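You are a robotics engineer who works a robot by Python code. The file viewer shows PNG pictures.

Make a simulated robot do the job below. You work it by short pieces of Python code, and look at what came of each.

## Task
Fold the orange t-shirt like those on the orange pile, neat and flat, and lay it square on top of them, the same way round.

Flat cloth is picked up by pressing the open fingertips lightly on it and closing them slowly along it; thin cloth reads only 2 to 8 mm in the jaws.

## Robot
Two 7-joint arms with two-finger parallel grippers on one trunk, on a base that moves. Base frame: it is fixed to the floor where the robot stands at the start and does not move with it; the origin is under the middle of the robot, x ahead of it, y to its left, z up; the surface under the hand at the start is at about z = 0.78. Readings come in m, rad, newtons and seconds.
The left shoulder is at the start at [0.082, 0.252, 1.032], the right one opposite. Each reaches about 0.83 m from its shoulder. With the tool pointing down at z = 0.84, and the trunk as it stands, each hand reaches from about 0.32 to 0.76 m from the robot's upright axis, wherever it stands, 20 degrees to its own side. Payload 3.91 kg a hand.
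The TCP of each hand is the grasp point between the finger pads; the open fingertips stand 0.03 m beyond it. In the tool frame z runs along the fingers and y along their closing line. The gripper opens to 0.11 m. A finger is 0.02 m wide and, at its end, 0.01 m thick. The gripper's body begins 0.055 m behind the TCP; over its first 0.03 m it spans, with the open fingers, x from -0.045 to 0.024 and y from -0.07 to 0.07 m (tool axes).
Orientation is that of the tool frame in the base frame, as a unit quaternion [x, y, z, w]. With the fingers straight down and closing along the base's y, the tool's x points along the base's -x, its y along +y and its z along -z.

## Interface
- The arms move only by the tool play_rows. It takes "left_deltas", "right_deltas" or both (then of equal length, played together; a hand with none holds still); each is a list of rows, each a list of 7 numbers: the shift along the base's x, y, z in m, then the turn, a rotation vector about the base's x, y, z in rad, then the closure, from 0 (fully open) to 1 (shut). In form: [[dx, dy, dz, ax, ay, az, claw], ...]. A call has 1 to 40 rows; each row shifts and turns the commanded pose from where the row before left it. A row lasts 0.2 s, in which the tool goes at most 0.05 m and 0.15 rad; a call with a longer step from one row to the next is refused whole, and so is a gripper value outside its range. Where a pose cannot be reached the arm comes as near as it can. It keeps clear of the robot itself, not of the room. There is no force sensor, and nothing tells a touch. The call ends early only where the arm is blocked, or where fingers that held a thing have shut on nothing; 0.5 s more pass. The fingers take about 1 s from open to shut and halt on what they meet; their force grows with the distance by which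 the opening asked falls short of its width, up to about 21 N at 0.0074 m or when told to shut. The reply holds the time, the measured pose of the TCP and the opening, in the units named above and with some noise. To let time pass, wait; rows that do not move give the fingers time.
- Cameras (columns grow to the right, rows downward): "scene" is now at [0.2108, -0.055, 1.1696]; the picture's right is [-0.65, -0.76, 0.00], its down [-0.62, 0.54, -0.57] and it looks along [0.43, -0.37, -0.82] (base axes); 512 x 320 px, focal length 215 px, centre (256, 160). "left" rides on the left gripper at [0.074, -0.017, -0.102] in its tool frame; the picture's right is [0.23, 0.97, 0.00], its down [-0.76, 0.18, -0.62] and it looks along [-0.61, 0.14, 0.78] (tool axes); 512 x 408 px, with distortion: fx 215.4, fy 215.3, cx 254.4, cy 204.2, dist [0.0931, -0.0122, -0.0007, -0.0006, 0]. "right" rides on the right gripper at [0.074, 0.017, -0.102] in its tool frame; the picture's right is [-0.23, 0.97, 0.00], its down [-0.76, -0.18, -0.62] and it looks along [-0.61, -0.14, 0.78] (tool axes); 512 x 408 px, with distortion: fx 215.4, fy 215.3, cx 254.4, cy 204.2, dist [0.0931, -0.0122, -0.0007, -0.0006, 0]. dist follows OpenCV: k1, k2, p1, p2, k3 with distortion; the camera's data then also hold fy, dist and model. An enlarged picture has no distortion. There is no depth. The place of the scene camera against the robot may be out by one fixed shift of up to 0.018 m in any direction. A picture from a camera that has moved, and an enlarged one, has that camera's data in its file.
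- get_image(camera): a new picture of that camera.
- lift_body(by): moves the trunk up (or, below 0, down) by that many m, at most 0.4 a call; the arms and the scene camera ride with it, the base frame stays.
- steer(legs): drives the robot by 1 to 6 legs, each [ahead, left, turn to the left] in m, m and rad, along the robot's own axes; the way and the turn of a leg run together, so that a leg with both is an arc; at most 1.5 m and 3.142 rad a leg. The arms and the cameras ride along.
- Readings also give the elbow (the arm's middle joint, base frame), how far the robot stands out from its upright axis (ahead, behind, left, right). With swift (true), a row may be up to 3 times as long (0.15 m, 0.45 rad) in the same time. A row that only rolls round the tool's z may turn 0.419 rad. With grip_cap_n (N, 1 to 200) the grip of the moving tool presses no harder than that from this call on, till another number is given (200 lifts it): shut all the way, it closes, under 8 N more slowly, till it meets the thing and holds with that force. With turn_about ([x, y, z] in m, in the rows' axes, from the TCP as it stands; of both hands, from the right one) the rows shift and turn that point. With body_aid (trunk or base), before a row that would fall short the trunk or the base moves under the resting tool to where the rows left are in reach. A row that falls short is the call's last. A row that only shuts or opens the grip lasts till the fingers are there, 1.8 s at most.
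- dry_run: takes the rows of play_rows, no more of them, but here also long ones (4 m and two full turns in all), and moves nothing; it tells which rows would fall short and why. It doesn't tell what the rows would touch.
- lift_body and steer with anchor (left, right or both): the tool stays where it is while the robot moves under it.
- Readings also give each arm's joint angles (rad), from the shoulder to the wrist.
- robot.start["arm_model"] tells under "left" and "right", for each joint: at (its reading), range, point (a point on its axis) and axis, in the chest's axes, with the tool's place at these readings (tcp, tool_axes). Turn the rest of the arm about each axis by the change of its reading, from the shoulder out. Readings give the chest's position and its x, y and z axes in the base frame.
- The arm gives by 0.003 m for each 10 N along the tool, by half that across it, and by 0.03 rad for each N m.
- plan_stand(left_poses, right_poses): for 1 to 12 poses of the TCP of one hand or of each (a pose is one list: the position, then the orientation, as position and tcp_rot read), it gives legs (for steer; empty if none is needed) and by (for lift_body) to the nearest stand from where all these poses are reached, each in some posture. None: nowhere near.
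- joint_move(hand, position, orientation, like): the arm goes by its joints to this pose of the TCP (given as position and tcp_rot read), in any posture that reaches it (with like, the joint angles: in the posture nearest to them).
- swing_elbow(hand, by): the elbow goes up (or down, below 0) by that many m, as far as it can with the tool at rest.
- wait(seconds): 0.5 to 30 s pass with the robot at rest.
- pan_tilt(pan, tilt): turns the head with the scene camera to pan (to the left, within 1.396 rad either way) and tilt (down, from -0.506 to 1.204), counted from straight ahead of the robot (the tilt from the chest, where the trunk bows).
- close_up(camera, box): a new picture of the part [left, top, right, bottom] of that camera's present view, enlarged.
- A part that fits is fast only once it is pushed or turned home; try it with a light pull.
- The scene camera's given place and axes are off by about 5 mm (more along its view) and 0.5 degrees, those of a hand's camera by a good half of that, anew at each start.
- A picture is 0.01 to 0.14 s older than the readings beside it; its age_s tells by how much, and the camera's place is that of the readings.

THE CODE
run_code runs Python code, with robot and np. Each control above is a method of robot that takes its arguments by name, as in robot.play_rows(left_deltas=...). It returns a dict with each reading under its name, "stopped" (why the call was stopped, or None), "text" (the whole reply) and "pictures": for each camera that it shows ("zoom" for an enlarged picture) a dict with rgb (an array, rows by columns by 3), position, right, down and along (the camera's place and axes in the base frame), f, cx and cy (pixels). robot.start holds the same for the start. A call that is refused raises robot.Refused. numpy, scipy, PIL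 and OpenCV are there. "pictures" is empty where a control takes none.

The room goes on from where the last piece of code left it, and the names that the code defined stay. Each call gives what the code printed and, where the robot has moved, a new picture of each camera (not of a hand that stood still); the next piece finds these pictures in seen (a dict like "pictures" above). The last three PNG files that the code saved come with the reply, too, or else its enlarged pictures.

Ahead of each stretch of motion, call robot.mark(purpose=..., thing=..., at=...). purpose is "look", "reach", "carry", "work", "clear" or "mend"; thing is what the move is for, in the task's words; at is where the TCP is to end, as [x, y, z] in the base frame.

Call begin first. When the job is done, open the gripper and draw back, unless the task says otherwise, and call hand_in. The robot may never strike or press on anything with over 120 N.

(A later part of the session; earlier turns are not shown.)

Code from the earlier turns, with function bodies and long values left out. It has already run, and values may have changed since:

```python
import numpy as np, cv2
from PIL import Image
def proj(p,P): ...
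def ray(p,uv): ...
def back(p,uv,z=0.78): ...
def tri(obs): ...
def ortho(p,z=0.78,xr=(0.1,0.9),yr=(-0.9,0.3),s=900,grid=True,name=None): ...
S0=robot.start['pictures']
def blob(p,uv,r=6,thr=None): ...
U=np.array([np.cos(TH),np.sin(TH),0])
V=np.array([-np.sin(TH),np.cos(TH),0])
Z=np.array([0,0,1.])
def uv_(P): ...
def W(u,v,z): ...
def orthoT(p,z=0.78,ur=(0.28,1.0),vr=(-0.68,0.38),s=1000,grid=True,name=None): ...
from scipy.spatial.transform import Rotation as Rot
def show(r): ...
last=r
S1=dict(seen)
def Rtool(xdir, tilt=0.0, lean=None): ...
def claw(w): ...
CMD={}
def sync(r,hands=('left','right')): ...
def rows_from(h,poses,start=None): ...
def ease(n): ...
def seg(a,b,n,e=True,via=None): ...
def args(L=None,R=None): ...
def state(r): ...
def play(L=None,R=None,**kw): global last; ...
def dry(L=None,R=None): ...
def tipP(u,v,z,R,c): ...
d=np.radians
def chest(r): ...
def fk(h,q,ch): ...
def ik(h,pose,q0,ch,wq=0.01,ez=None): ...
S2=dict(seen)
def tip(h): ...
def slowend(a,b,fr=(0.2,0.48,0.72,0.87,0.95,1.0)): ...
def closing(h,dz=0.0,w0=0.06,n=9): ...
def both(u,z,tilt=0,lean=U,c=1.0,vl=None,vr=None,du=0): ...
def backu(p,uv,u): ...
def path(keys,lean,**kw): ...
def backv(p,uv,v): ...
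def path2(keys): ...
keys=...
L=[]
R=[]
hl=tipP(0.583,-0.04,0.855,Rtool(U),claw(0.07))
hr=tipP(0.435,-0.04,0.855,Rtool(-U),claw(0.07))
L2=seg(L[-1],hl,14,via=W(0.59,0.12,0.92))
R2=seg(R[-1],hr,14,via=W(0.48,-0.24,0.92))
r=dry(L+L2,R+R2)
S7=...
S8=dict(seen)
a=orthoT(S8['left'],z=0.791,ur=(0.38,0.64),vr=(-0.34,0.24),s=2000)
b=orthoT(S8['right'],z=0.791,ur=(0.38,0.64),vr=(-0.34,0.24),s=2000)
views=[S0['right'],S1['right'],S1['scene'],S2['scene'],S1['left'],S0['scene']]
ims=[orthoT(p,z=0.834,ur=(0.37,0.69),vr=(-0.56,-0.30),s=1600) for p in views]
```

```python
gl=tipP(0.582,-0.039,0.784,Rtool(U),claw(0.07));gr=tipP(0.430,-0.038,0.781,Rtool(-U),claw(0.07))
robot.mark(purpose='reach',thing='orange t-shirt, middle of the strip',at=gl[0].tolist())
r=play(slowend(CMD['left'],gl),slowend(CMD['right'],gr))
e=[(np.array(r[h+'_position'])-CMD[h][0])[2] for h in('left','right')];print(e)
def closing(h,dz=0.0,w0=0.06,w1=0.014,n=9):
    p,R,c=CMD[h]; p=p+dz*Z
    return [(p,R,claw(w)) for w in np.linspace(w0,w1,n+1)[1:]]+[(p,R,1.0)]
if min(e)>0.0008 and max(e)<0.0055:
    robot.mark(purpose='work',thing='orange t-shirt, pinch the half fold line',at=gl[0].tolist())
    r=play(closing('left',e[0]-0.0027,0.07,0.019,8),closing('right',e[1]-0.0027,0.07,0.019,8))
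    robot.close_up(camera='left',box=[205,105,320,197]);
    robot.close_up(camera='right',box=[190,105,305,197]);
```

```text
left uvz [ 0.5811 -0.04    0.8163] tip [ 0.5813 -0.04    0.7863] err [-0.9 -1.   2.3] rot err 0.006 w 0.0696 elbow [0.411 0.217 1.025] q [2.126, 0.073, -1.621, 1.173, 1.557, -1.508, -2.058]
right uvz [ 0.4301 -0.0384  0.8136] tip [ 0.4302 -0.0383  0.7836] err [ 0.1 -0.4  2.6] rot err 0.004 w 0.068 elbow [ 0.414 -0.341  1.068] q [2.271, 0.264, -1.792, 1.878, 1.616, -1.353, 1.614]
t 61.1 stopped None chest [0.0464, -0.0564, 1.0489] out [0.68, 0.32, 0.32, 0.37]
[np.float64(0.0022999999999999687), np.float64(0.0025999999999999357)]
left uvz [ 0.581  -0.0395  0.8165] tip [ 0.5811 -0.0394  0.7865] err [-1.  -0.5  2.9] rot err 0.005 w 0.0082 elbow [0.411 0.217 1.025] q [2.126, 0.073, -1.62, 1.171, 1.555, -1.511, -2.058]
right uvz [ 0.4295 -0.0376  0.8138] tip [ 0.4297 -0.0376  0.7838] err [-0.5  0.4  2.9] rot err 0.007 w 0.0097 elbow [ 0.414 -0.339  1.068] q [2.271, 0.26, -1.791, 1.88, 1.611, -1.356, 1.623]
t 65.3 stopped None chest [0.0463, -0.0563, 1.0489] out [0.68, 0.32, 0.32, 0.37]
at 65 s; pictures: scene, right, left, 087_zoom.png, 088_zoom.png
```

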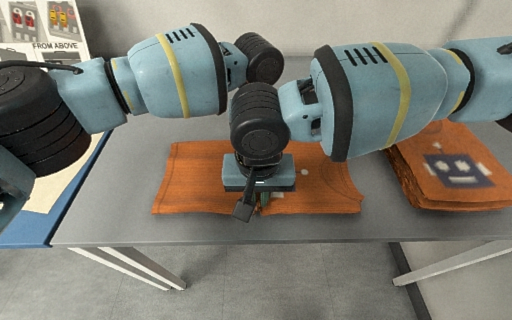

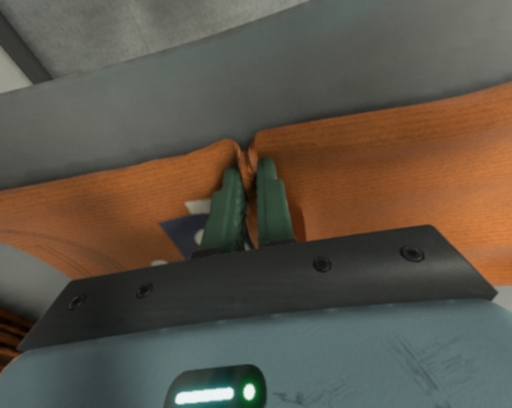

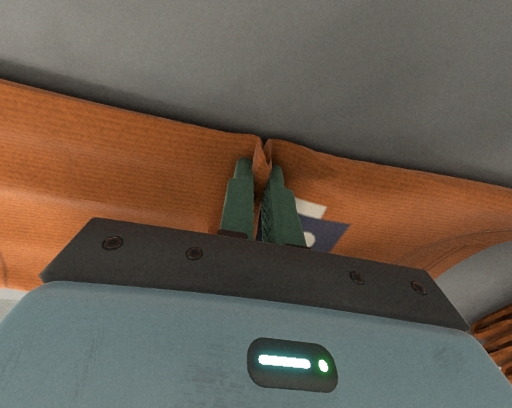

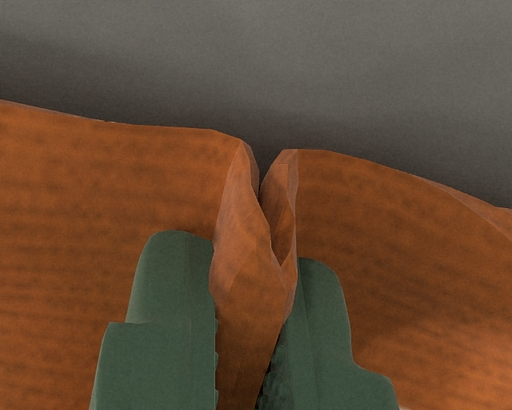

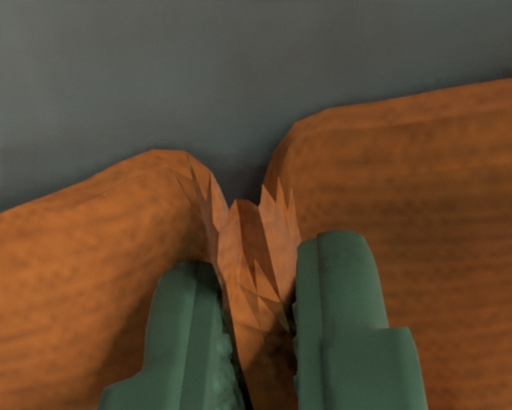

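```python
HS=0.0762
def pair(u,v,z,yaw,tilt,c=1.0,dz=0.0):
    Rz=Rot.from_rotvec(Z*d(yaw));f=Rz.apply(-V);l=Rz.apply(U);out=[]
    for s in (1,-1):
        Q=Rtool(s*l,d(tilt),f);out.append((W(u,v,z+s*dz)+s*HS*l-Q.apply([0,0,0.03]),Q,c))
    return out
BC=np.array([*last['robot x, y, heading'][:2],0.]);TURN=-0.54
def pre(p):  # the pose now that becomes p after the base turn
    Rz=Rot.from_rotvec(-TURN*Z);return (BC+Rz.apply(p[0]-BC),Rz*p[1],p[2])
keys_w=[(0.506,-0.0385,0.9,0,0),(0.506,-0.04,1.0,0,0),(0.55,-0.04,1.07,50,15),(0.66,-0.03,1.09,95,38)]
keys_p=[(0.68,-0.433,1.09,90,55),(0.675,-0.433,1.04,90,55),(0.55,-0.433,0.94,90,55),(0.43,-0.433,0.85,90,55),(0.39,-0.433,0.86,90,55),(0.36,-0.433,0.93,90,45)]
P=[pair(*k) for k in keys_w]+[[pre(x) for x in pair(*k)] for k in keys_p]
ch=chest(last);ql=np.array(last['left_joint angles']);q2=np.array(last['right_joint angles'])
for a,b in P:
    ql,e1,r1,el1=ik('left',a,ql,ch);q2,e2,r2,el2=ik('right',b,q2,ch)
    print(ql.round(2),'%.3f %.2f'%(e1,r1),el1.round(2),'|',q2.round(2),'%.3f %.2f'%(e2,r2),el2.round(2))
dry([p[0] for p in P],[p[1] for p in P]);
```

```text
[ 2.29  0.06 -1.52  1.13  1.67 -1.68 -2.08] 0.000 0.00 [0.41 0.21 1.08] | [ 2.44  0.28 -1.62  1.85  1.84 -1.52  1.57] 0.000 0.00 [ 0.4  -0.35  1.13]
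[ 2.45 -0.01 -1.45  0.95  1.74 -1.83 -2.16] 0.000 0.00 [0.39 0.19 1.14] | [ 2.58  0.27 -1.5   1.72  2.   -1.68  1.51] 0.000 0.00 [ 0.38 -0.34  1.17]
[ 2.53  0.26 -1.39  1.2   1.75 -1.7  -1.28] 0.000 0.00 [0.38 0.28 1.16] | [ 2.67  0.28 -1.49  1.55  1.83 -1.91  0.42] 0.000 0.00 [ 0.37 -0.35  1.2 ]
[ 2.57  0.3  -1.47  1.4   1.31 -1.59 -0.43] 0.000 0.00 [0.37 0.29 1.17] | [ 2.63  0.36 -1.58  1.4   1.43 -1.43 -0.58] 0.000 0.00 [ 0.37 -0.37  1.18]
[ 2.55 -0.08 -1.69  0.84  1.01 -1.55 -0.2 ] 0.000 0.00 [0.38 0.17 1.16] | [ 2.4   0.18 -1.4   0.71  1.54 -0.93 -1.55] 0.000 0.00 [ 0.41 -0.31  1.12]
[ 2.48 -0.03 -1.73  0.97  0.97 -1.55 -0.08] 0.000 0.00 [0.39 0.18 1.14] | [ 2.32  0.27 -1.45  0.88  1.47 -0.85 -1.44] 0.000 0.00 [ 0.41 -0.34  1.1 ]
[ 2.39 -0.05 -1.77  1.41  0.94 -1.77  0.35] 0.000 0.00 [0.4  0.17 1.11] | [ 2.14  0.73 -1.46  1.66  1.1  -0.81 -0.99] 0.000 0.00 [ 0.36 -0.48  1.04]
[ 2.24 -0.24 -1.83  1.53  0.92 -1.93  0.66] 0.000 0.00 [0.39 0.12 1.06] | [ 1.91  1.06 -1.47  2.08  0.79 -0.73 -0.79] 0.000 0.00 [ 0.27 -0.56  0.99]
[ 2.25 -0.31 -1.8   1.55  0.98 -2.    0.72] 0.000 0.00 [0.39 0.09 1.06] | [ 1.91  1.18 -1.47  2.2   0.8  -0.73 -0.78] 0.000 0.00 [ 0.24 -0.58  1.  ]
[ 2.4  -0.28 -1.62  1.55  1.22 -2.    0.67] 0.000 0.00 [0.38 0.1  1.11] | [ 2.13  1.2  -1.37  2.22  1.26 -1.03 -0.98] 0.000 0.00 [ 0.24 -0.58  1.04]
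left hand would fall short: row 9, 10 (row 9: the arm would meet the robot's body; short by 0.04 m and 0.0 rad; the last pose is in reach with the trunk moved by 0.2 m; with body_aid the robot looks for a place from which the rows are in reach)
at 65 s; pictures: scene
```

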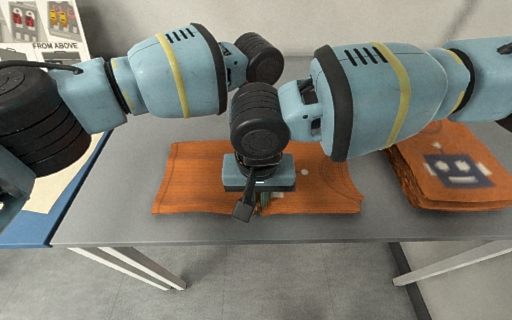

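```python
for TURN,tl in [(-0.54,45),(-0.62,45),(-0.62,52),(-0.70,50)]:
    keys_p=[(0.685,-0.433,1.09,90,55),(0.68,-0.433,1.04,90,55),(0.55,-0.433,0.94,90,52),(0.42,-0.433,0.85,90,tl),(0.395,-0.433,0.855,90,tl-8),(0.38,-0.433,0.88,90,tl-17),(0.375,-0.433,0.94,90,tl-25)]
    P=[pair(*k) for k in keys_w]+[[pre(x) for x in pair(*k)] for k in keys_p]
    print(TURN,tl);dry([p[0] for p in P],[p[1] for p in P]);
```

```text
-0.54 45
every row is in reach
-0.62 45
right hand would fall short: row 5 (row 5: the arm is stretched; short by 0.003 m and 0.017 rad; another posture of the arm reaches the last pose; with body_aid the robot looks for a place from which the rows are in reach)
-0.62 52
right hand would fall short: row 5 (row 5: the arm is stretched; short by 0.003 m and 0.017 rad; another posture of the arm reaches the last pose; with body_aid the robot looks for a place from which the rows are in reach)
-0.7 50
right hand would fall short: row 5, 6 (row 5: the arm is stretched; short by 0.03 m and 0.105 rad; another posture of the arm reaches the last pose; with body_aid the robot looks for a place from which the rows are in reach)
at 65 s; pictures: scene
```

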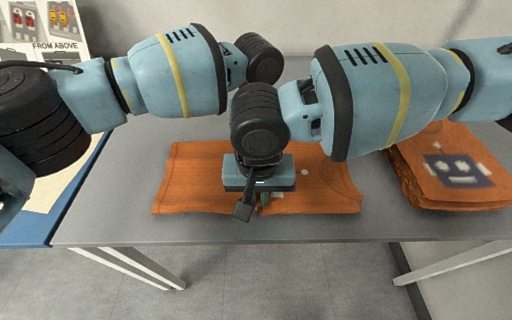

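```python
from scipy.interpolate import PchipInterpolator
TURN=-0.55
cE=uv_(BC+Rot.from_rotvec(-TURN*Z).apply(W(0.68,-0.433,1.09)-BC));print(cE)
def spline(ts,keys,n=None):
    f=PchipInterpolator(ts,np.array(keys,float),axis=0);P=[pair(*f(t),dz=DZ) for t in range(1,ts[-1]+1)]
    return [p[0] for p in P],[p[1] for p in P]
DZ=0.0013
ts=[0,1,6,11,14,22,31,34]
keys=[(0.506,-0.0385,0.783,0,0),(0.506,-0.0385,0.792,0,0),(0.506,-0.0385,0.895,0,0),(0.507,-0.0385,1.0,0,2),(0.52,-0.038,1.045,10,7),(0.625,-0.025,1.085,62,28),(cE[0]-0.015,cE[1]-0.002,1.09,115,52),(cE[0],cE[1],1.09,90-np.degrees(TURN),55)]
L,R=spline(ts,keys)
A=args(L,R);print([(np.linalg.norm(np.array(v)[:,:3],axis=1).max().round(3),np.linalg.norm(np.array(v)[:,3:6],axis=1).max().round(3)) for v in A.values()])
r=dry(L,R)
if 'every row' in r['text']:
    robot.mark(purpose='carry',thing='orange t-shirt, folded in half, to the pile',at=W(0.40,-0.357,0.87).tolist())
    r=play(L,R)
```

```text
[ 0.78556708 -0.01843274  1.09      ]
[(np.float64(0.024), np.float64(0.136)), (np.float64(0.027), np.float64(0.136))]
every row is in reach
left uvz [0.7242 0.0325 1.1091] tip [0.7451 0.0454 1.0919] err [-0.6 -1.2  0.6] rot err 0.004 w 0.0074 elbow [0.382 0.171 1.164] q [2.566, -0.061, -1.721, 0.86, 1.04, -1.553, -0.183]
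right uvz [ 0.8042 -0.0967  1.107 ] tip [ 0.825  -0.0839  1.0896] err [-0.3 -0.5  1.1] rot err 0.007 w 0.0085 elbow [ 0.409 -0.306  1.118] q [2.384, 0.157, -1.351, 0.679, 1.515, -0.948, -1.567]
t 72.5 stopped None chest [0.047, -0.0567, 1.0486] out [0.84, 0.32, 0.31, 0.35]
at 73 s; pictures: scene, right, left
```

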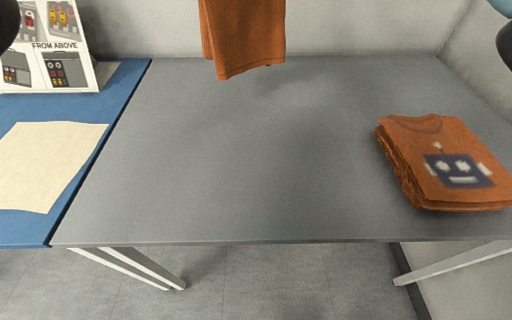

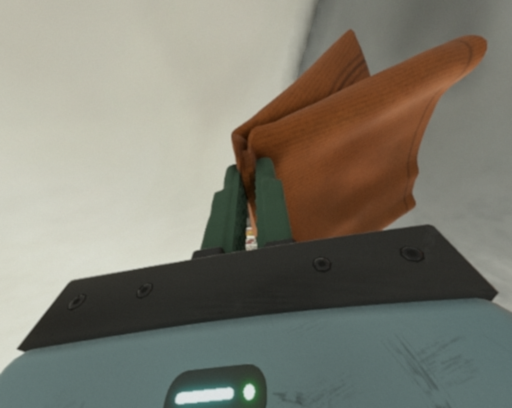

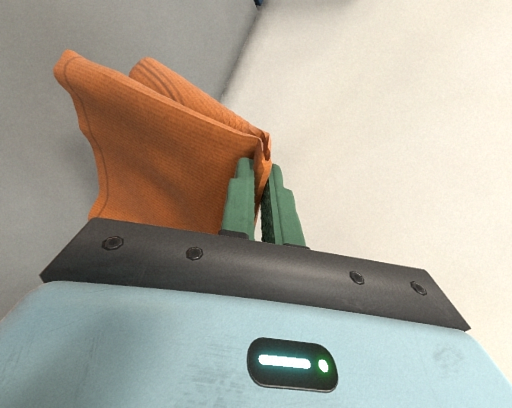

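```python
S9=dict(seen)
Rz=Rot.from_rotvec(-TURN*Z);f_=Rz.apply(U);l_=Rz.apply(V);c0=W(*cE)
def loc(P): P=np.atleast_2d(P)-c0; return np.stack([P@f_,P@l_,P[:,2]],1).round(3)
def backl(p,uv,s):
    dd=ray(p,uv);t=(s-(p['position']-c0)@l_)/(dd@l_);return loc(p['position']+dd*t[:,None])
X,e=tri([(S9['left'],(58,66)),(S9['scene'],(219,79))]);print('hem L',loc(X),e)
X,e=tri([(S9['right'],(485,42)),(S9['scene'],(285,61))]);print('hem R',loc(X),e)
X,e=tri([(S9['left'],(143,58)),(S9['scene'],(204,58))]);print('sh L',loc(X),e)
X,e=tri([(S9['left'],(90,216)),(S9['right'],(485,42))]);print('hem R2',loc(X),e)
print(backl(S9['right'],[(351,29)],-0.097),backl(S9['left'],[(143,58)],0.097))
robot.close_up(camera='scene',box=[180,0,310,90]);
robot.close_up(camera='left',box=[40,30,300,240]);
robot.close_up(camera='right',box=[220,15,500,240]);
```

```text
hem L [[-0.016  0.083 -0.204]] [0.0057, 0.0057]
hem R [[-0.039 -0.095 -0.197]] [0.0024, 0.0024]
sh L [[ 0.043  0.097 -0.174]] [0.0002, 0.0002]
hem R2 [[-0.034 -0.093 -0.201]] [0.0016, 0.0016]
[[ 0.219 -0.097 -0.387]] [[ 0.042  0.097 -0.173]]
at 73 s; pictures: 100_zoom.png, 101_zoom.png, 102_zoom.png
```

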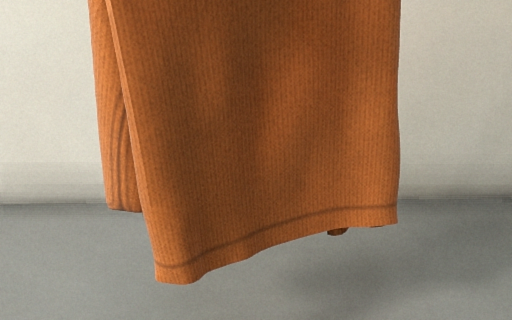

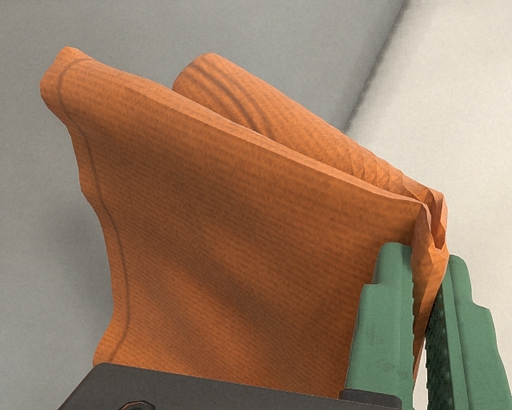

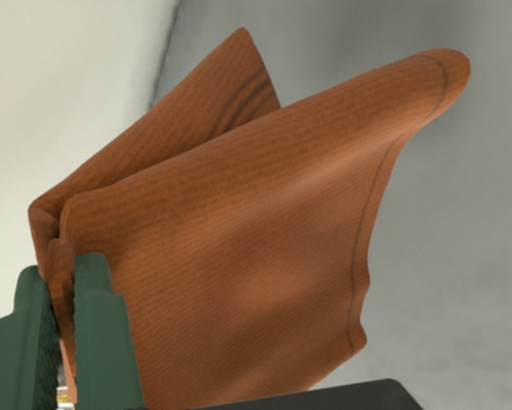

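```python
robot.mark(purpose='carry',thing='orange t-shirt to the pile',at=pair(0.68,-0.433,1.09,90,55)[0][0].tolist())
b0=np.array(last['robot x, y, heading'])
r=robot.steer(legs=[[0.0,0.0,TURN]]);last=r
b1=np.array(r['robot x, y, heading']);print(b0,b1)
Rz=Rot.from_rotvec((b1[2]-b0[2])*Z)
for h in CMD:
    p,Q,c=CMD[h];CMD[h]=(np.array([*b1[:2],0])+Rz.apply(p-np.array([*b0[:2],0])),Rz*Q,c)
state(r)
```

```text
[-0.0156 -0.0355 -0.352 ] [-0.0099 -0.0329 -0.925 ]
left uvz [ 0.6477 -0.3688  1.1091] tip [ 0.6722 -0.3693  1.0919] err [-4.7 -1.4  0.6] rot err 0.002 w 0.0074 elbow [ 0.435 -0.068  1.164] q [2.566, -0.059, -1.719, 0.862, 1.04, -1.553, -0.182]
right uvz [ 0.6454 -0.5204  1.1063] tip [ 0.6698 -0.5208  1.089 ] err [-3.5 -0.7  0.4] rot err 0.006 w 0.0085 elbow [ 0.2   -0.484  1.118] q [2.384, 0.157, -1.353, 0.681, 1.513, -0.948, -1.566]
t 75.2 stopped None chest [0.0258, -0.0857, 1.0482] out [0.84, 0.32, 0.31, 0.35]
at 75 s; pictures: scene, right, left
```

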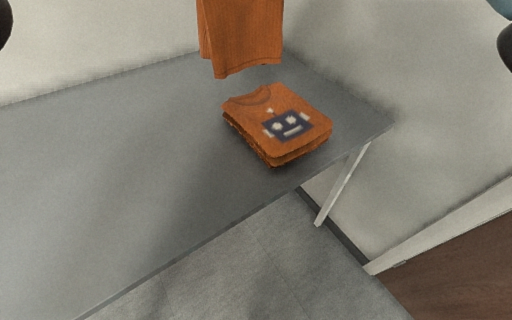

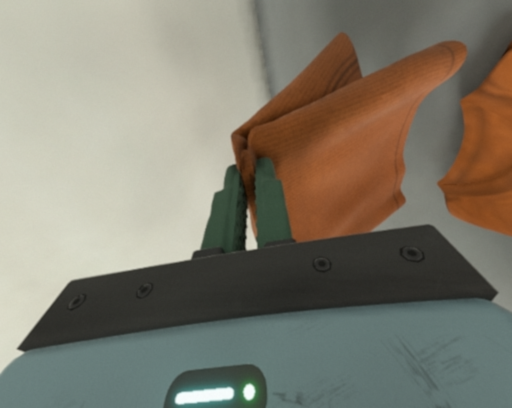

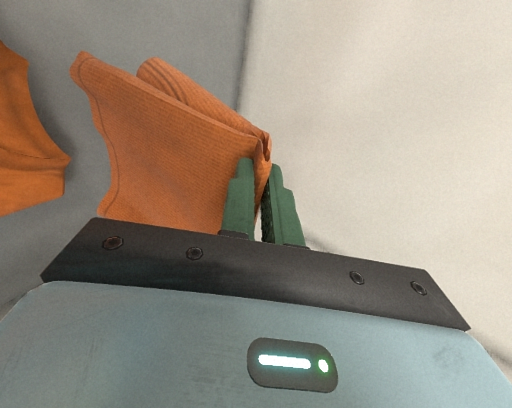

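```python
sync(last)
for h in CMD: CMD[h]=(CMD[h][0]+W(0.0005,0.0005,-0.0005),CMD[h][1],1.0)
S10=dict(seen)
zs=robot.close_up(camera='scene',box=[190,40,370,180])['pictures']['zoom']
ims=[orthoT(p,z=0.834,ur=(0.37,0.72),vr=(-0.56,-0.30),s=1600) for p in (zs,S10['left'],S10['right'])]
Image.fromarray(np.hstack(ims)).save('c.png')
Image.fromarray(zs['rgb']).save('a.png')
for nm,l_uv,r_uv in [('hem R',(100,216),(462,47)),('hem L',(73,70),(404,203))]:
    X,e=tri([(S10['left'],l_uv),(S10['right'],r_uv)]);print(nm,uv_(X).round(3),e)
cur=uv_((tipc:=sum(CMD[h][0]+CMD[h][1].apply([0,0,0.03]) for h in CMD)/2));print(cur)
yaw0=np.degrees(np.arctan2(*uv_(CMD['left'][0]-CMD['right'][0])[[1,0]]));print(yaw0)
ts=[0,4,7,10,13,16,19,22,25]
keys=[(*cur,yaw0,55),(0.70,-0.435,1.05,90,56),(0.70,-0.433,1.015,90,56),(0.66,-0.433,1.005,90,55),(0.615,-0.433,0.978,90,54),(0.565,-0.433,0.94,90,52),(0.515,-0.433,0.902,90,50),(0.465,-0.433,0.868,90,47),(0.43,-0.433,0.851,90,45)]
L,R=spline(ts,keys)
tail=[pair(*k) for k in [(0.40,-0.433,0.856,90,38),(0.385,-0.433,0.88,90,28),(0.38,-0.433,0.94,90,20)]]
dry(L+[t[0] for t in tail],R+[t[1] for t in tail]);
```

```text
hem R [ 0.644 -0.538  0.896] [0.0007, 0.0007]
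hem L [ 0.661 -0.368  0.892] [0.0026, 0.0026]
[ 0.67154212 -0.44457187  1.08992846]
89.12140090025638
every row is in reach
at 77 s; pictures: scene, c.png, a.png
```

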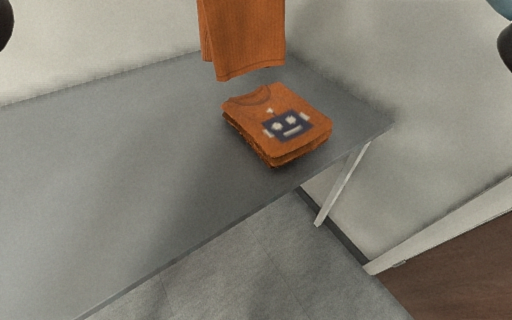

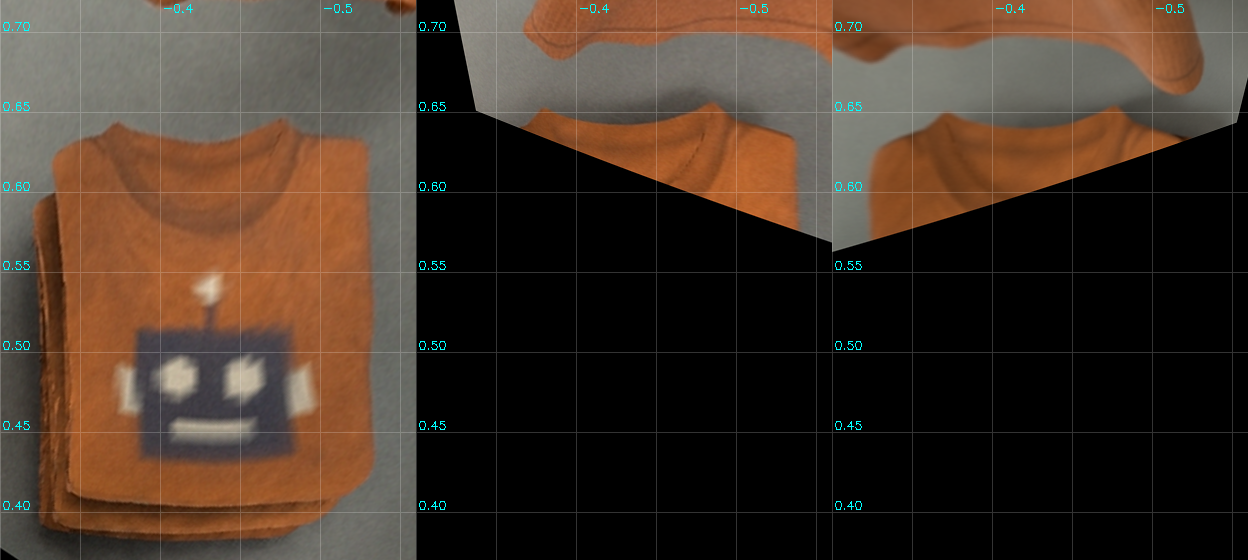

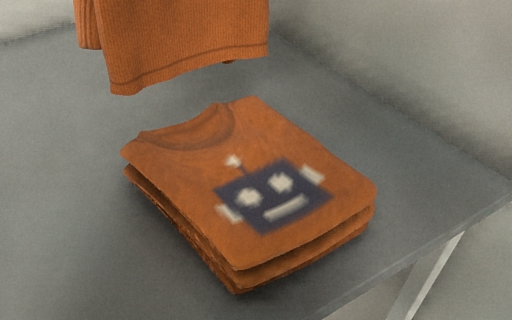

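```python
keys=[(*cur,yaw0,55),(0.70,-0.434,1.05,90,56),(0.70,-0.432,1.017,90,56),(0.66,-0.432,1.007,90,55),(0.615,-0.432,0.98,90,54),(0.565,-0.432,0.943,90,52),(0.535,-0.432,0.92,90,51)]
ts=[0,4,7,10,13,16,19]
L,R=spline(ts,keys)
robot.mark(purpose='carry',thing='orange t-shirt onto the pile',at=pair(0.43,-0.432,0.851,90,45)[0][0].tolist())
r=play(L,R)
robot.close_up(camera='scene',box=[180,20,380,180]);
```

```text
left uvz [ 0.5111 -0.357   0.9408] tip [ 0.5345 -0.357   0.922 ] err [-0.6 -1.2  0.6] rot err 0.005 w 0.0074 elbow [ 0.459 -0.067  1.105] q [2.386, -0.021, -1.772, 1.459, 1.005, -1.772, 0.403]
right uvz [ 0.5109 -0.5081  0.9382] tip [ 0.5343 -0.5081  0.9193] err [-0.7  0.1  0.6] rot err 0.007 w 0.0085 elbow [ 0.069 -0.601  1.041] q [2.169, 0.698, -1.522, 1.653, 1.155, -0.822, -1.016]
t 81.5 stopped None chest [0.0256, -0.0858, 1.0479] out [0.72, 0.32, 0.31, 0.51]
at 82 s; pictures: scene, right, left, 109_zoom.png
```

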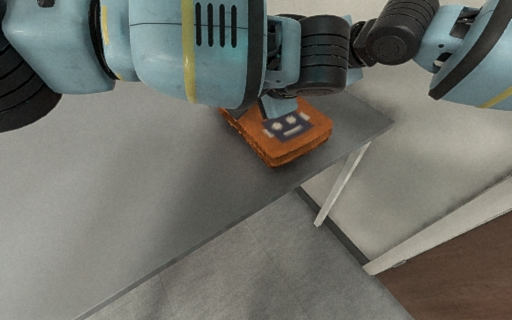

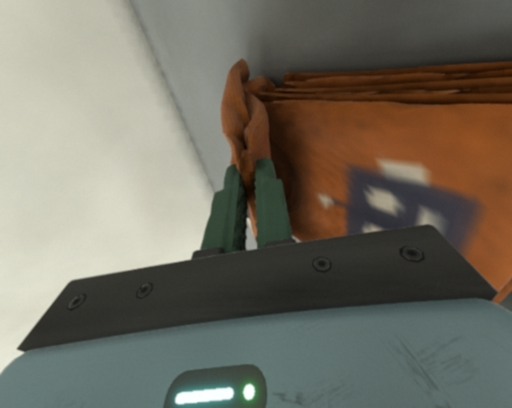

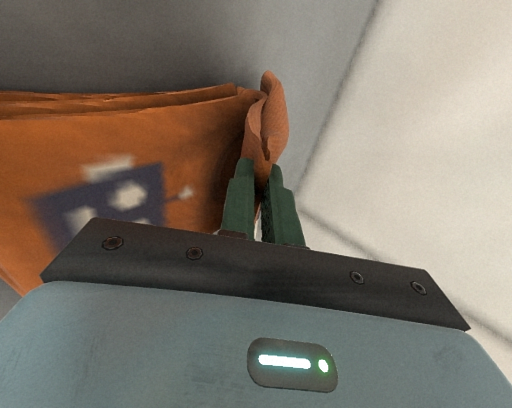

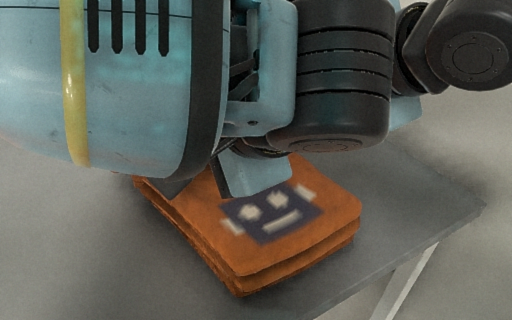

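```python
S11=dict(seen)
print('wall',uv_(back(S11['scene'],[(298,193),(330,232),(362,268),(372,276)],0.0)).round(3))
al=blob(S11['left'],(187,192),8);ar=blob(S11['right'],(326,201),9)
X,e=tri([(S11['left'],al),(S11['right'],ar)]);print('antenna',uv_(X).round(4),e)
ims=[orthoT(p,z=0.836,ur=(0.37,0.72),vr=(-0.56,-0.30),s=1600) for p in (S11['left'],S11['right'])]
Image.fromarray(np.hstack(ims)).save('c.png')
Image.fromarray(robot.close_up(camera='left',box=[185,55,330,175])['pictures']['zoom']['rgb']).save('a.png')
Image.fromarray(robot.close_up(camera='right',box=[185,50,330,170])['pictures']['zoom']['rgb']).save('b.png')
```

```text
wall [[ 0.613 -0.752  0.   ]
 [ 0.328 -0.739  0.   ]
 [ 0.109 -0.74   0.   ]
 [ 0.058 -0.752  0.   ]]
antenna [ 0.5375 -0.4295  0.8436] [0.002, 0.002]
at 82 s; pictures: c.png, a.png, b.png
```

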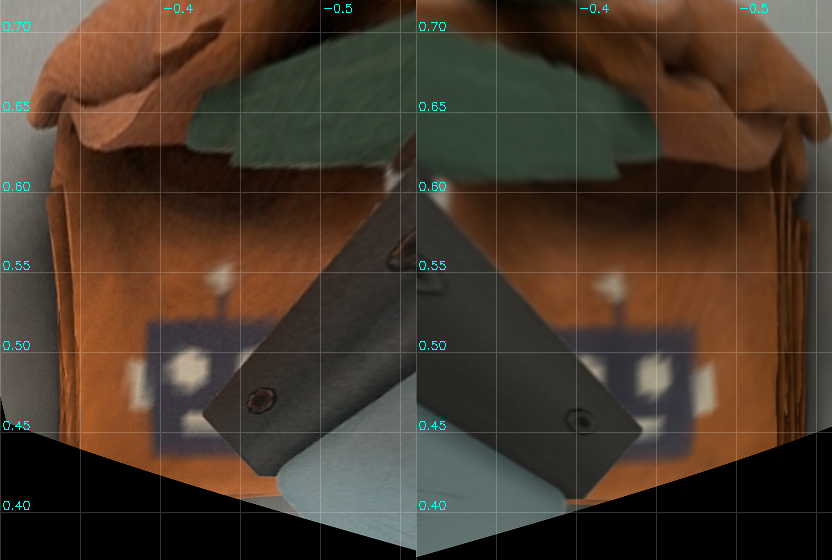

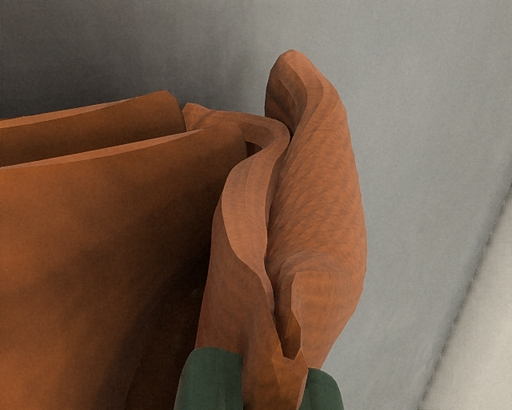

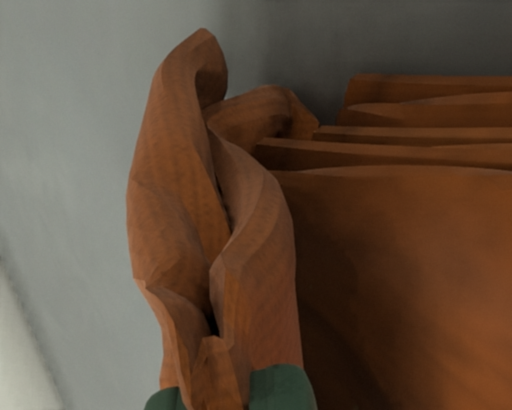

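```python
keys=[(0.535,-0.432,0.92,90,51),(0.505,-0.4325,0.897,90,50),(0.465,-0.433,0.871,90,47),(0.438,-0.4335,0.857,90,45),(0.433,-0.4335,0.854,90,45)]
L,R=spline([0,3,6,9,11],keys)
r=dry(L,R)
if 'every row' in r['text']:
    r=play(L,R)
```

```text
every row is in reach
left uvz [ 0.4111 -0.3587  0.8777] tip [ 0.4323 -0.3588  0.8565] err [-0.7 -1.4  1.2] rot err 0.005 w 0.0076 elbow [ 0.434 -0.101  1.081] q [2.314, -0.15, -1.796, 1.553, 1.108, -1.815, 0.649]
right uvz [ 0.4111 -0.5105  0.8748] tip [ 0.4324 -0.5103  0.8537] err [-0.6 -0.8  0.9] rot err 0.007 w 0.0085 elbow [-0.011 -0.623  1.021] q [2.084, 0.948, -1.566, 1.97, 1.073, -0.852, -0.93]
t 84.4 stopped None chest [0.0255, -0.0857, 1.0484] out [0.63, 0.32, 0.31, 0.57]
at 84 s; pictures: scene, right, left
```

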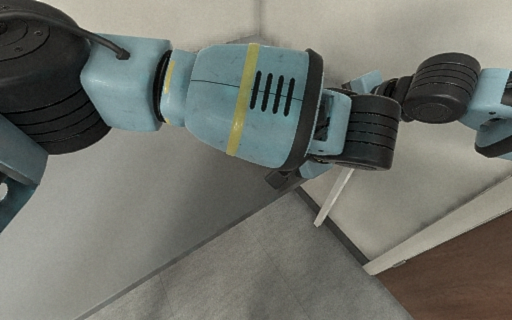

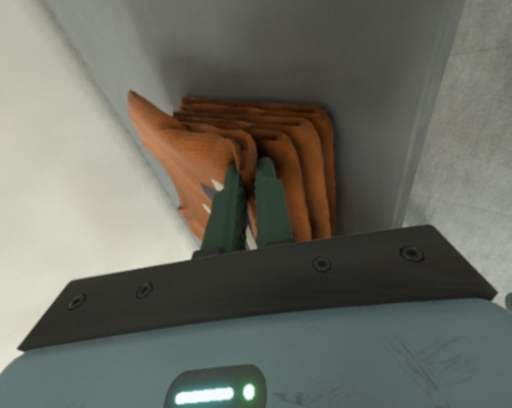

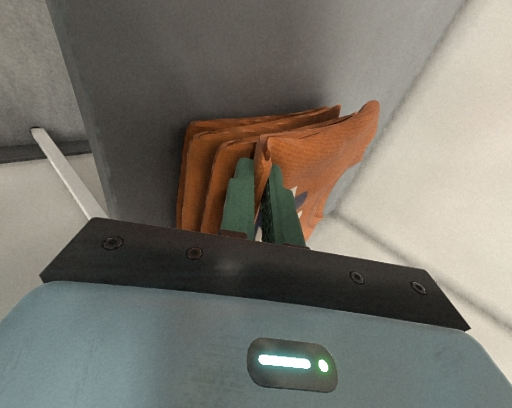

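```python
S12=dict(seen)
zl=robot.close_up(camera='left',box=[170,80,400,250])['pictures']['zoom']
zr=robot.close_up(camera='right',box=[115,75,345,245])['pictures']['zoom']
Image.fromarray(zl['rgb']).resize((1024,zl['rgb'].shape[0]*2),Image.BICUBIC).save('a.png')
Image.fromarray(zr['rgb']).resize((1024,zr['rgb'].shape[0]*2),Image.BICUBIC).save('b.png')
ims=[orthoT(p,z=0.855,ur=(0.35,0.72),vr=(-0.58,-0.28),s=1600) for p in (S12['left'],S12['right'])]
Image.fromarray(np.hstack(ims)).save('c.png')
print(uv_(zl['position']),uv_(zr['position']))
```

```text
[ 0.32658504 -0.28488428  0.9379    ] [ 0.32684162 -0.58384947  0.9342    ]
at 84 s; pictures: a.png, b.png, c.png
```

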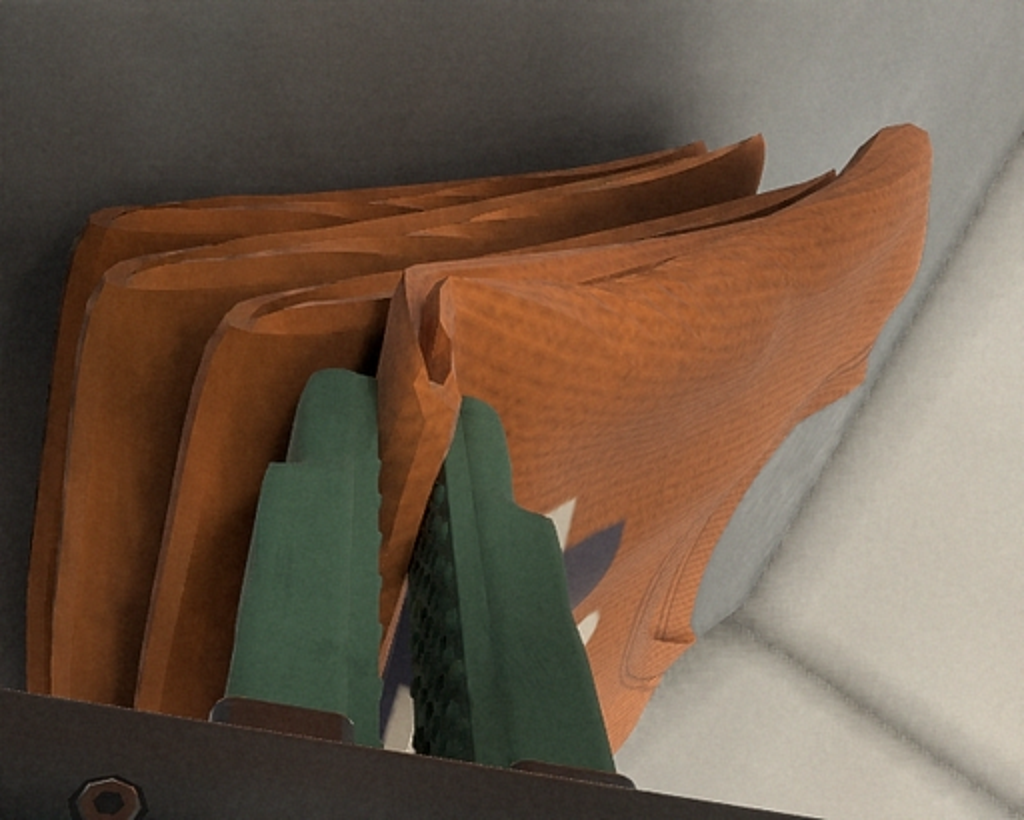

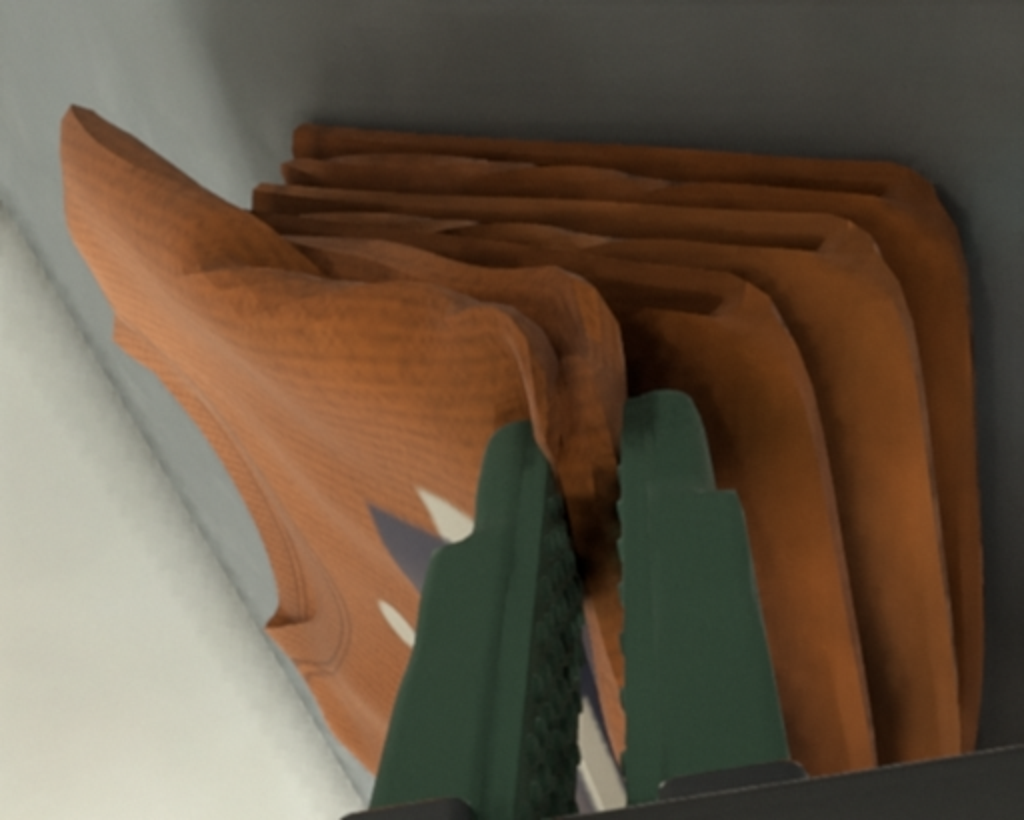

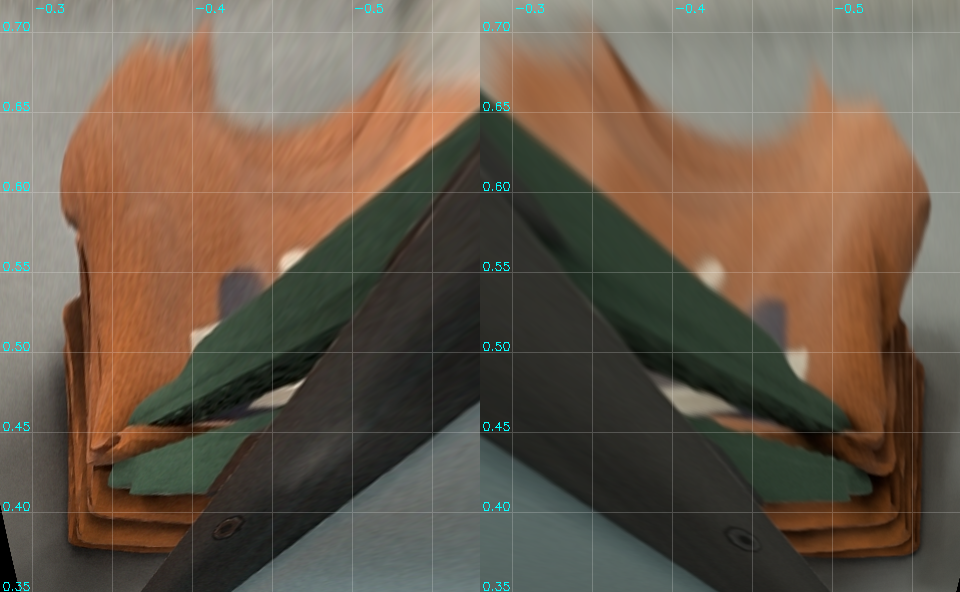

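```python
keys=[(0.433,0.856,45,0.02),(0.431,0.859,44,0.032),(0.425,0.861,43,0.04),(0.415,0.863,41,0.042),(0.403,0.866,38,0.042),(0.392,0.873,34,0.044),(0.385,0.89,31,0.048),(0.386,0.92,29,0.054),(0.392,0.955,28,0.06),(0.40,0.985,28,0.06),(0.405,1.0,28,0.06)]
P=[pair(u,-0.4335,z,90,t,claw(w),DZ) for u,z,t,w in keys];L=[p[0] for p in P];R=[p[1] for p in P]
r=dry(L,R)
if 'every row' in r['text']:
    robot.mark(purpose='clear',thing='orange t-shirt on the pile',at=L[-1][0].tolist())
    r=play(L,R)
```

```text
every row is in reach
left uvz [ 0.3902 -0.3588  1.0288] tip [ 0.4042 -0.3588  1.0023] err [-0.7 -1.5  1. ] rot err 0.002 w 0.06 elbow [ 0.424 -0.077  1.168] q [2.566, -0.099, -1.539, 1.401, 1.531, -1.848, 0.426]
right uvz [ 0.3903 -0.5112  1.0258] tip [ 0.4043 -0.5112  0.9993] err [-0.6 -1.5  0.6] rot err 0.005 w 0.0602 elbow [ 0.023 -0.61   1.106] q [2.423, 0.82, -1.45, 1.766, 1.614, -1.395, -1.147]
t 87.1 stopped None chest [0.0255, -0.0859, 1.0487] out [0.63, 0.32, 0.31, 0.55]
at 87 s; pictures: scene, right, left
```

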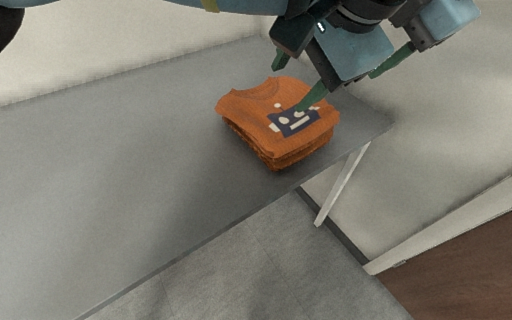

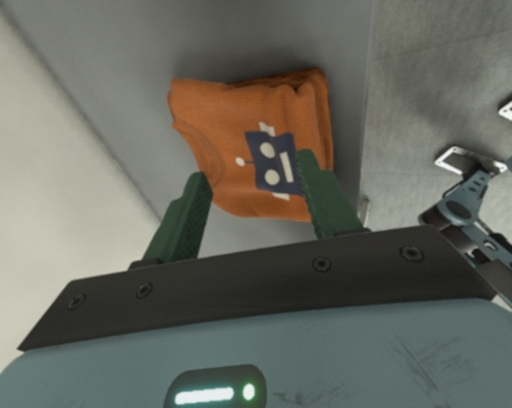

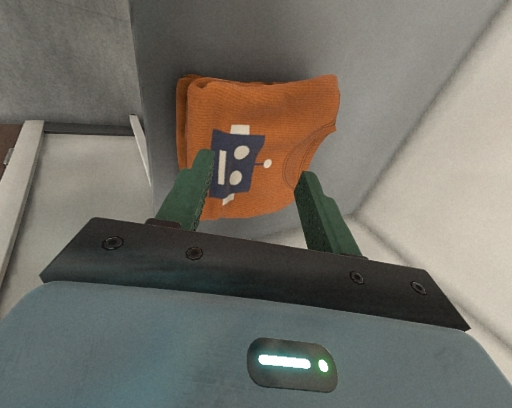

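```python
S13=dict(seen)
zs=robot.close_up(camera='scene',box=[200,60,360,185])['pictures']['zoom']
zl=robot.close_up(camera='left',box=[160,60,360,230])['pictures']['zoom']
zr=robot.close_up(camera='right',box=[150,55,350,235])['pictures']['zoom']
def pad(a,h=480): return np.pad(a,((0,h-a.shape[0]),(0,0),(0,0)))
Image.fromarray(zs['rgb']).resize((1024,zs['rgb'].shape[0]*2),Image.BICUBIC).save('a.png')
Image.fromarray(np.hstack([pad(zl['rgb']),pad(zr['rgb'])])).save('b.png')
PILE=[(0.409,-0.342),(0.53,-0.338),(0.622,-0.331),(0.637,-0.36),(0.648,-0.374),(0.638,-0.425),(0.65,-0.478),(0.639,-0.495),(0.635,-0.526),(0.53,-0.531),(0.42,-0.531),(0.407,-0.51),(0.405,-0.43)]
def ov(p,z):
    im=orthoT(p,z=z,ur=(0.37,0.70),vr=(-0.58,-0.29),s=1500)
    cv2.polylines(im,[np.array([((-0.29-v)*1500,(0.70-u)*1500) for u,v in PILE],np.int32)],True,(0,255,0),1);return im
Image.fromarray(np.hstack([ov(p,0.855) for p in (zs,zl,zr)])).save('c.png')
for nm,a,b,c in [('ant',(268,163),(240,162),(277,105))]:
    o=[(S13['left'],blob(S13['left'],a,7)),(S13['right'],blob(S13['right'],b,7)),(S13['scene'],blob(S13['scene'],c,5))]
    X,e=tri(o[:2]);print(nm,uv_(X).round(4),e);X,e=tri(o);print(nm,uv_(X).round(4),e)
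print([uv_(p['position']).round(3) for p in (zs,zl,zr)])
```

```text
ant [ 0.5191 -0.4377  0.8689] [0.0004, 0.0004]
ant [ 0.5203 -0.4366  0.8653] [0.0031, 0.0011, 0.0035]
[array([ 0.198, -0.163,  1.18 ]), array([ 0.327, -0.285,  1.112]), array([ 0.328, -0.584,  1.108])]
at 87 s; pictures: a.png, b.png, c.png
```

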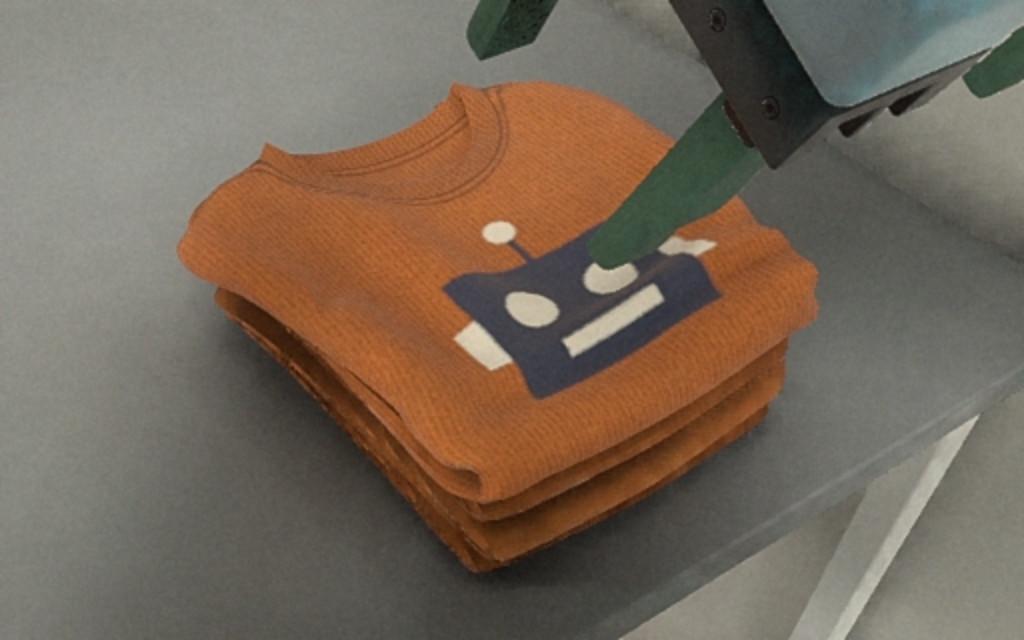

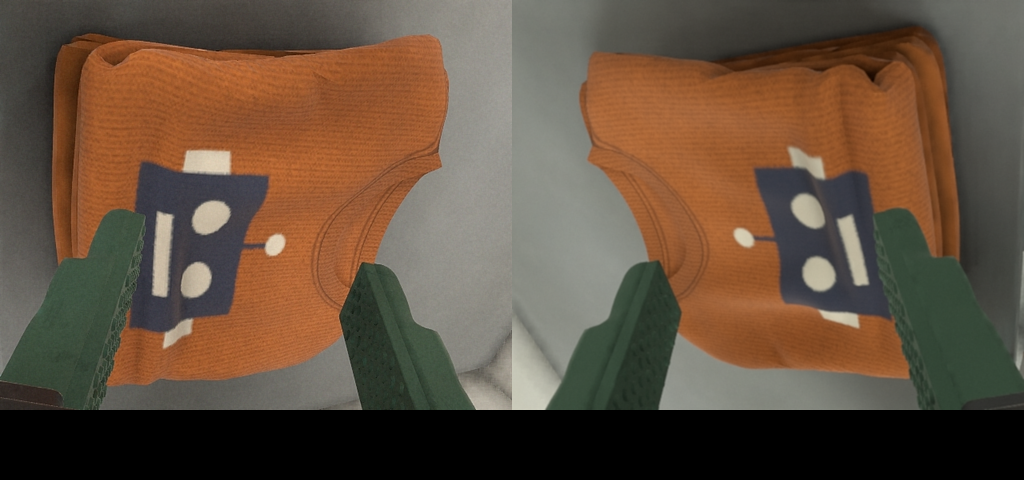

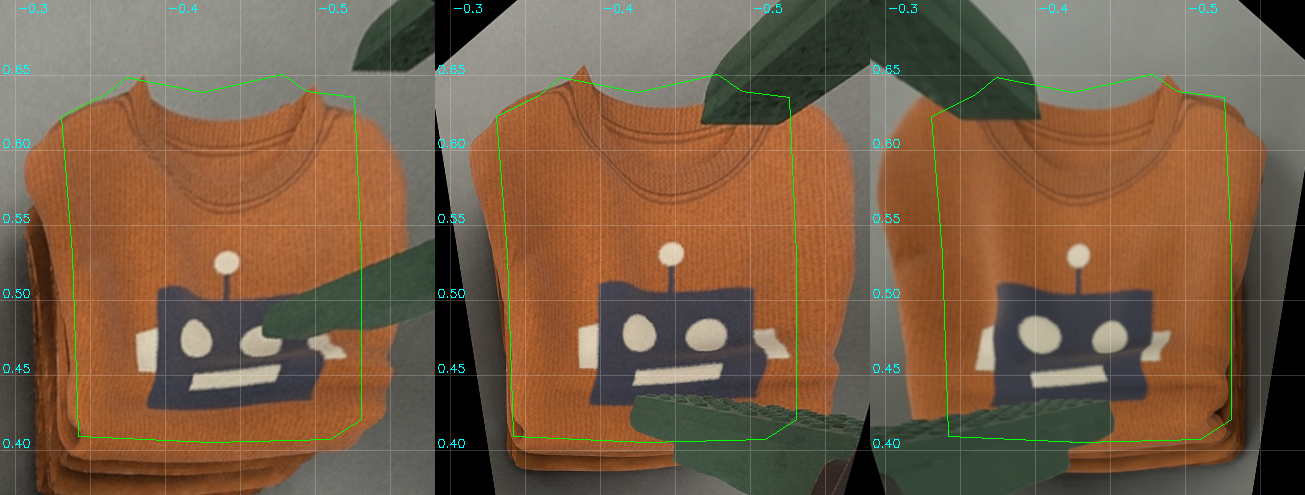

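```python
def zoom(cam,box): return robot.close_up(camera=cam,box=box)['pictures']['zoom']
def sweep(ps,ur=(0.38,0.67),vr=(-0.57,-0.30),zs=np.arange(0.815,0.90,0.001),s=1500,win=9,lo=0.8,hi=4):
    sc=[]
    for z in zs:
        F=[];M=[]
        for p in ps:
            im=orthoT(p,z=z,ur=ur,vr=vr,s=s,grid=False).astype(np.float32)
            m=((im[...,0]>im[...,1]*0.98)|(im[...,2]>im[...,1]))&(im.sum(2)>30)
            g=np.log(im[...,0]+im[...,1]+5);g=cv2.GaussianBlur(g,(0,0),lo)-cv2.GaussianBlur(g,(0,0),hi)
            g=g/np.sqrt(cv2.GaussianBlur(g*g,(0,0),win/2)+1e-6);F.append(g*m)
        t=0
        for i in range(len(F)):
            for j in range(i): t=t+cv2.GaussianBlur(F[i]*F[j],(0,0),win)
        sc.append(t)
    sc=np.array(sc);return zs[sc.argmax(0)],sc.max(0)
def hshow(H,C,name,ur=(0.38,0.67),vr=(-0.57,-0.30),s=1500,lo=0.82,hi=0.89,thr=0.15):
    im=cv2.applyColorMap(np.clip((H-lo)/(hi-lo)*255,0,255).astype(np.uint8),cv2.COLORMAP_JET)[...,::-1].copy();im[C<thr]=0
    im=cv2.resize(im,None,fx=2,fy=2)
    for u in np.arange(ur[0]+0.02,ur[1],0.025):
        for v in np.arange(vr[0]+0.015,vr[1],0.025):
            i,j=int((ur[1]-u)*s),int((vr[1]-v)*s)
            if C[i,j]>thr: cv2.putText(im,'%d'%round(H[i,j]*1000),(2*j-15,2*i+4),0,0.45,(0,0,0),1)
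    cv2.polylines(im,[np.array([((vr[1]-v)*s*2,(ur[1]-u)*s*2) for u,v in PILE],np.int32)],True,(255,255,255),1)
    Image.fromarray(im).save(name)
H,C=sweep([zl,zr],lo=1.5,hi=6,win=12);hshow(H,C,'a.png')
H2,C2=sweep([zl,zs],lo=1.2,hi=6,win=12);hshow(H2,C2,'b.png')
import shutil;print(shutil.which('gcc'),shutil.which('cc'),shutil.which('clang'))
```

```text
None None None
at 87 s; pictures: a.png, b.png
```

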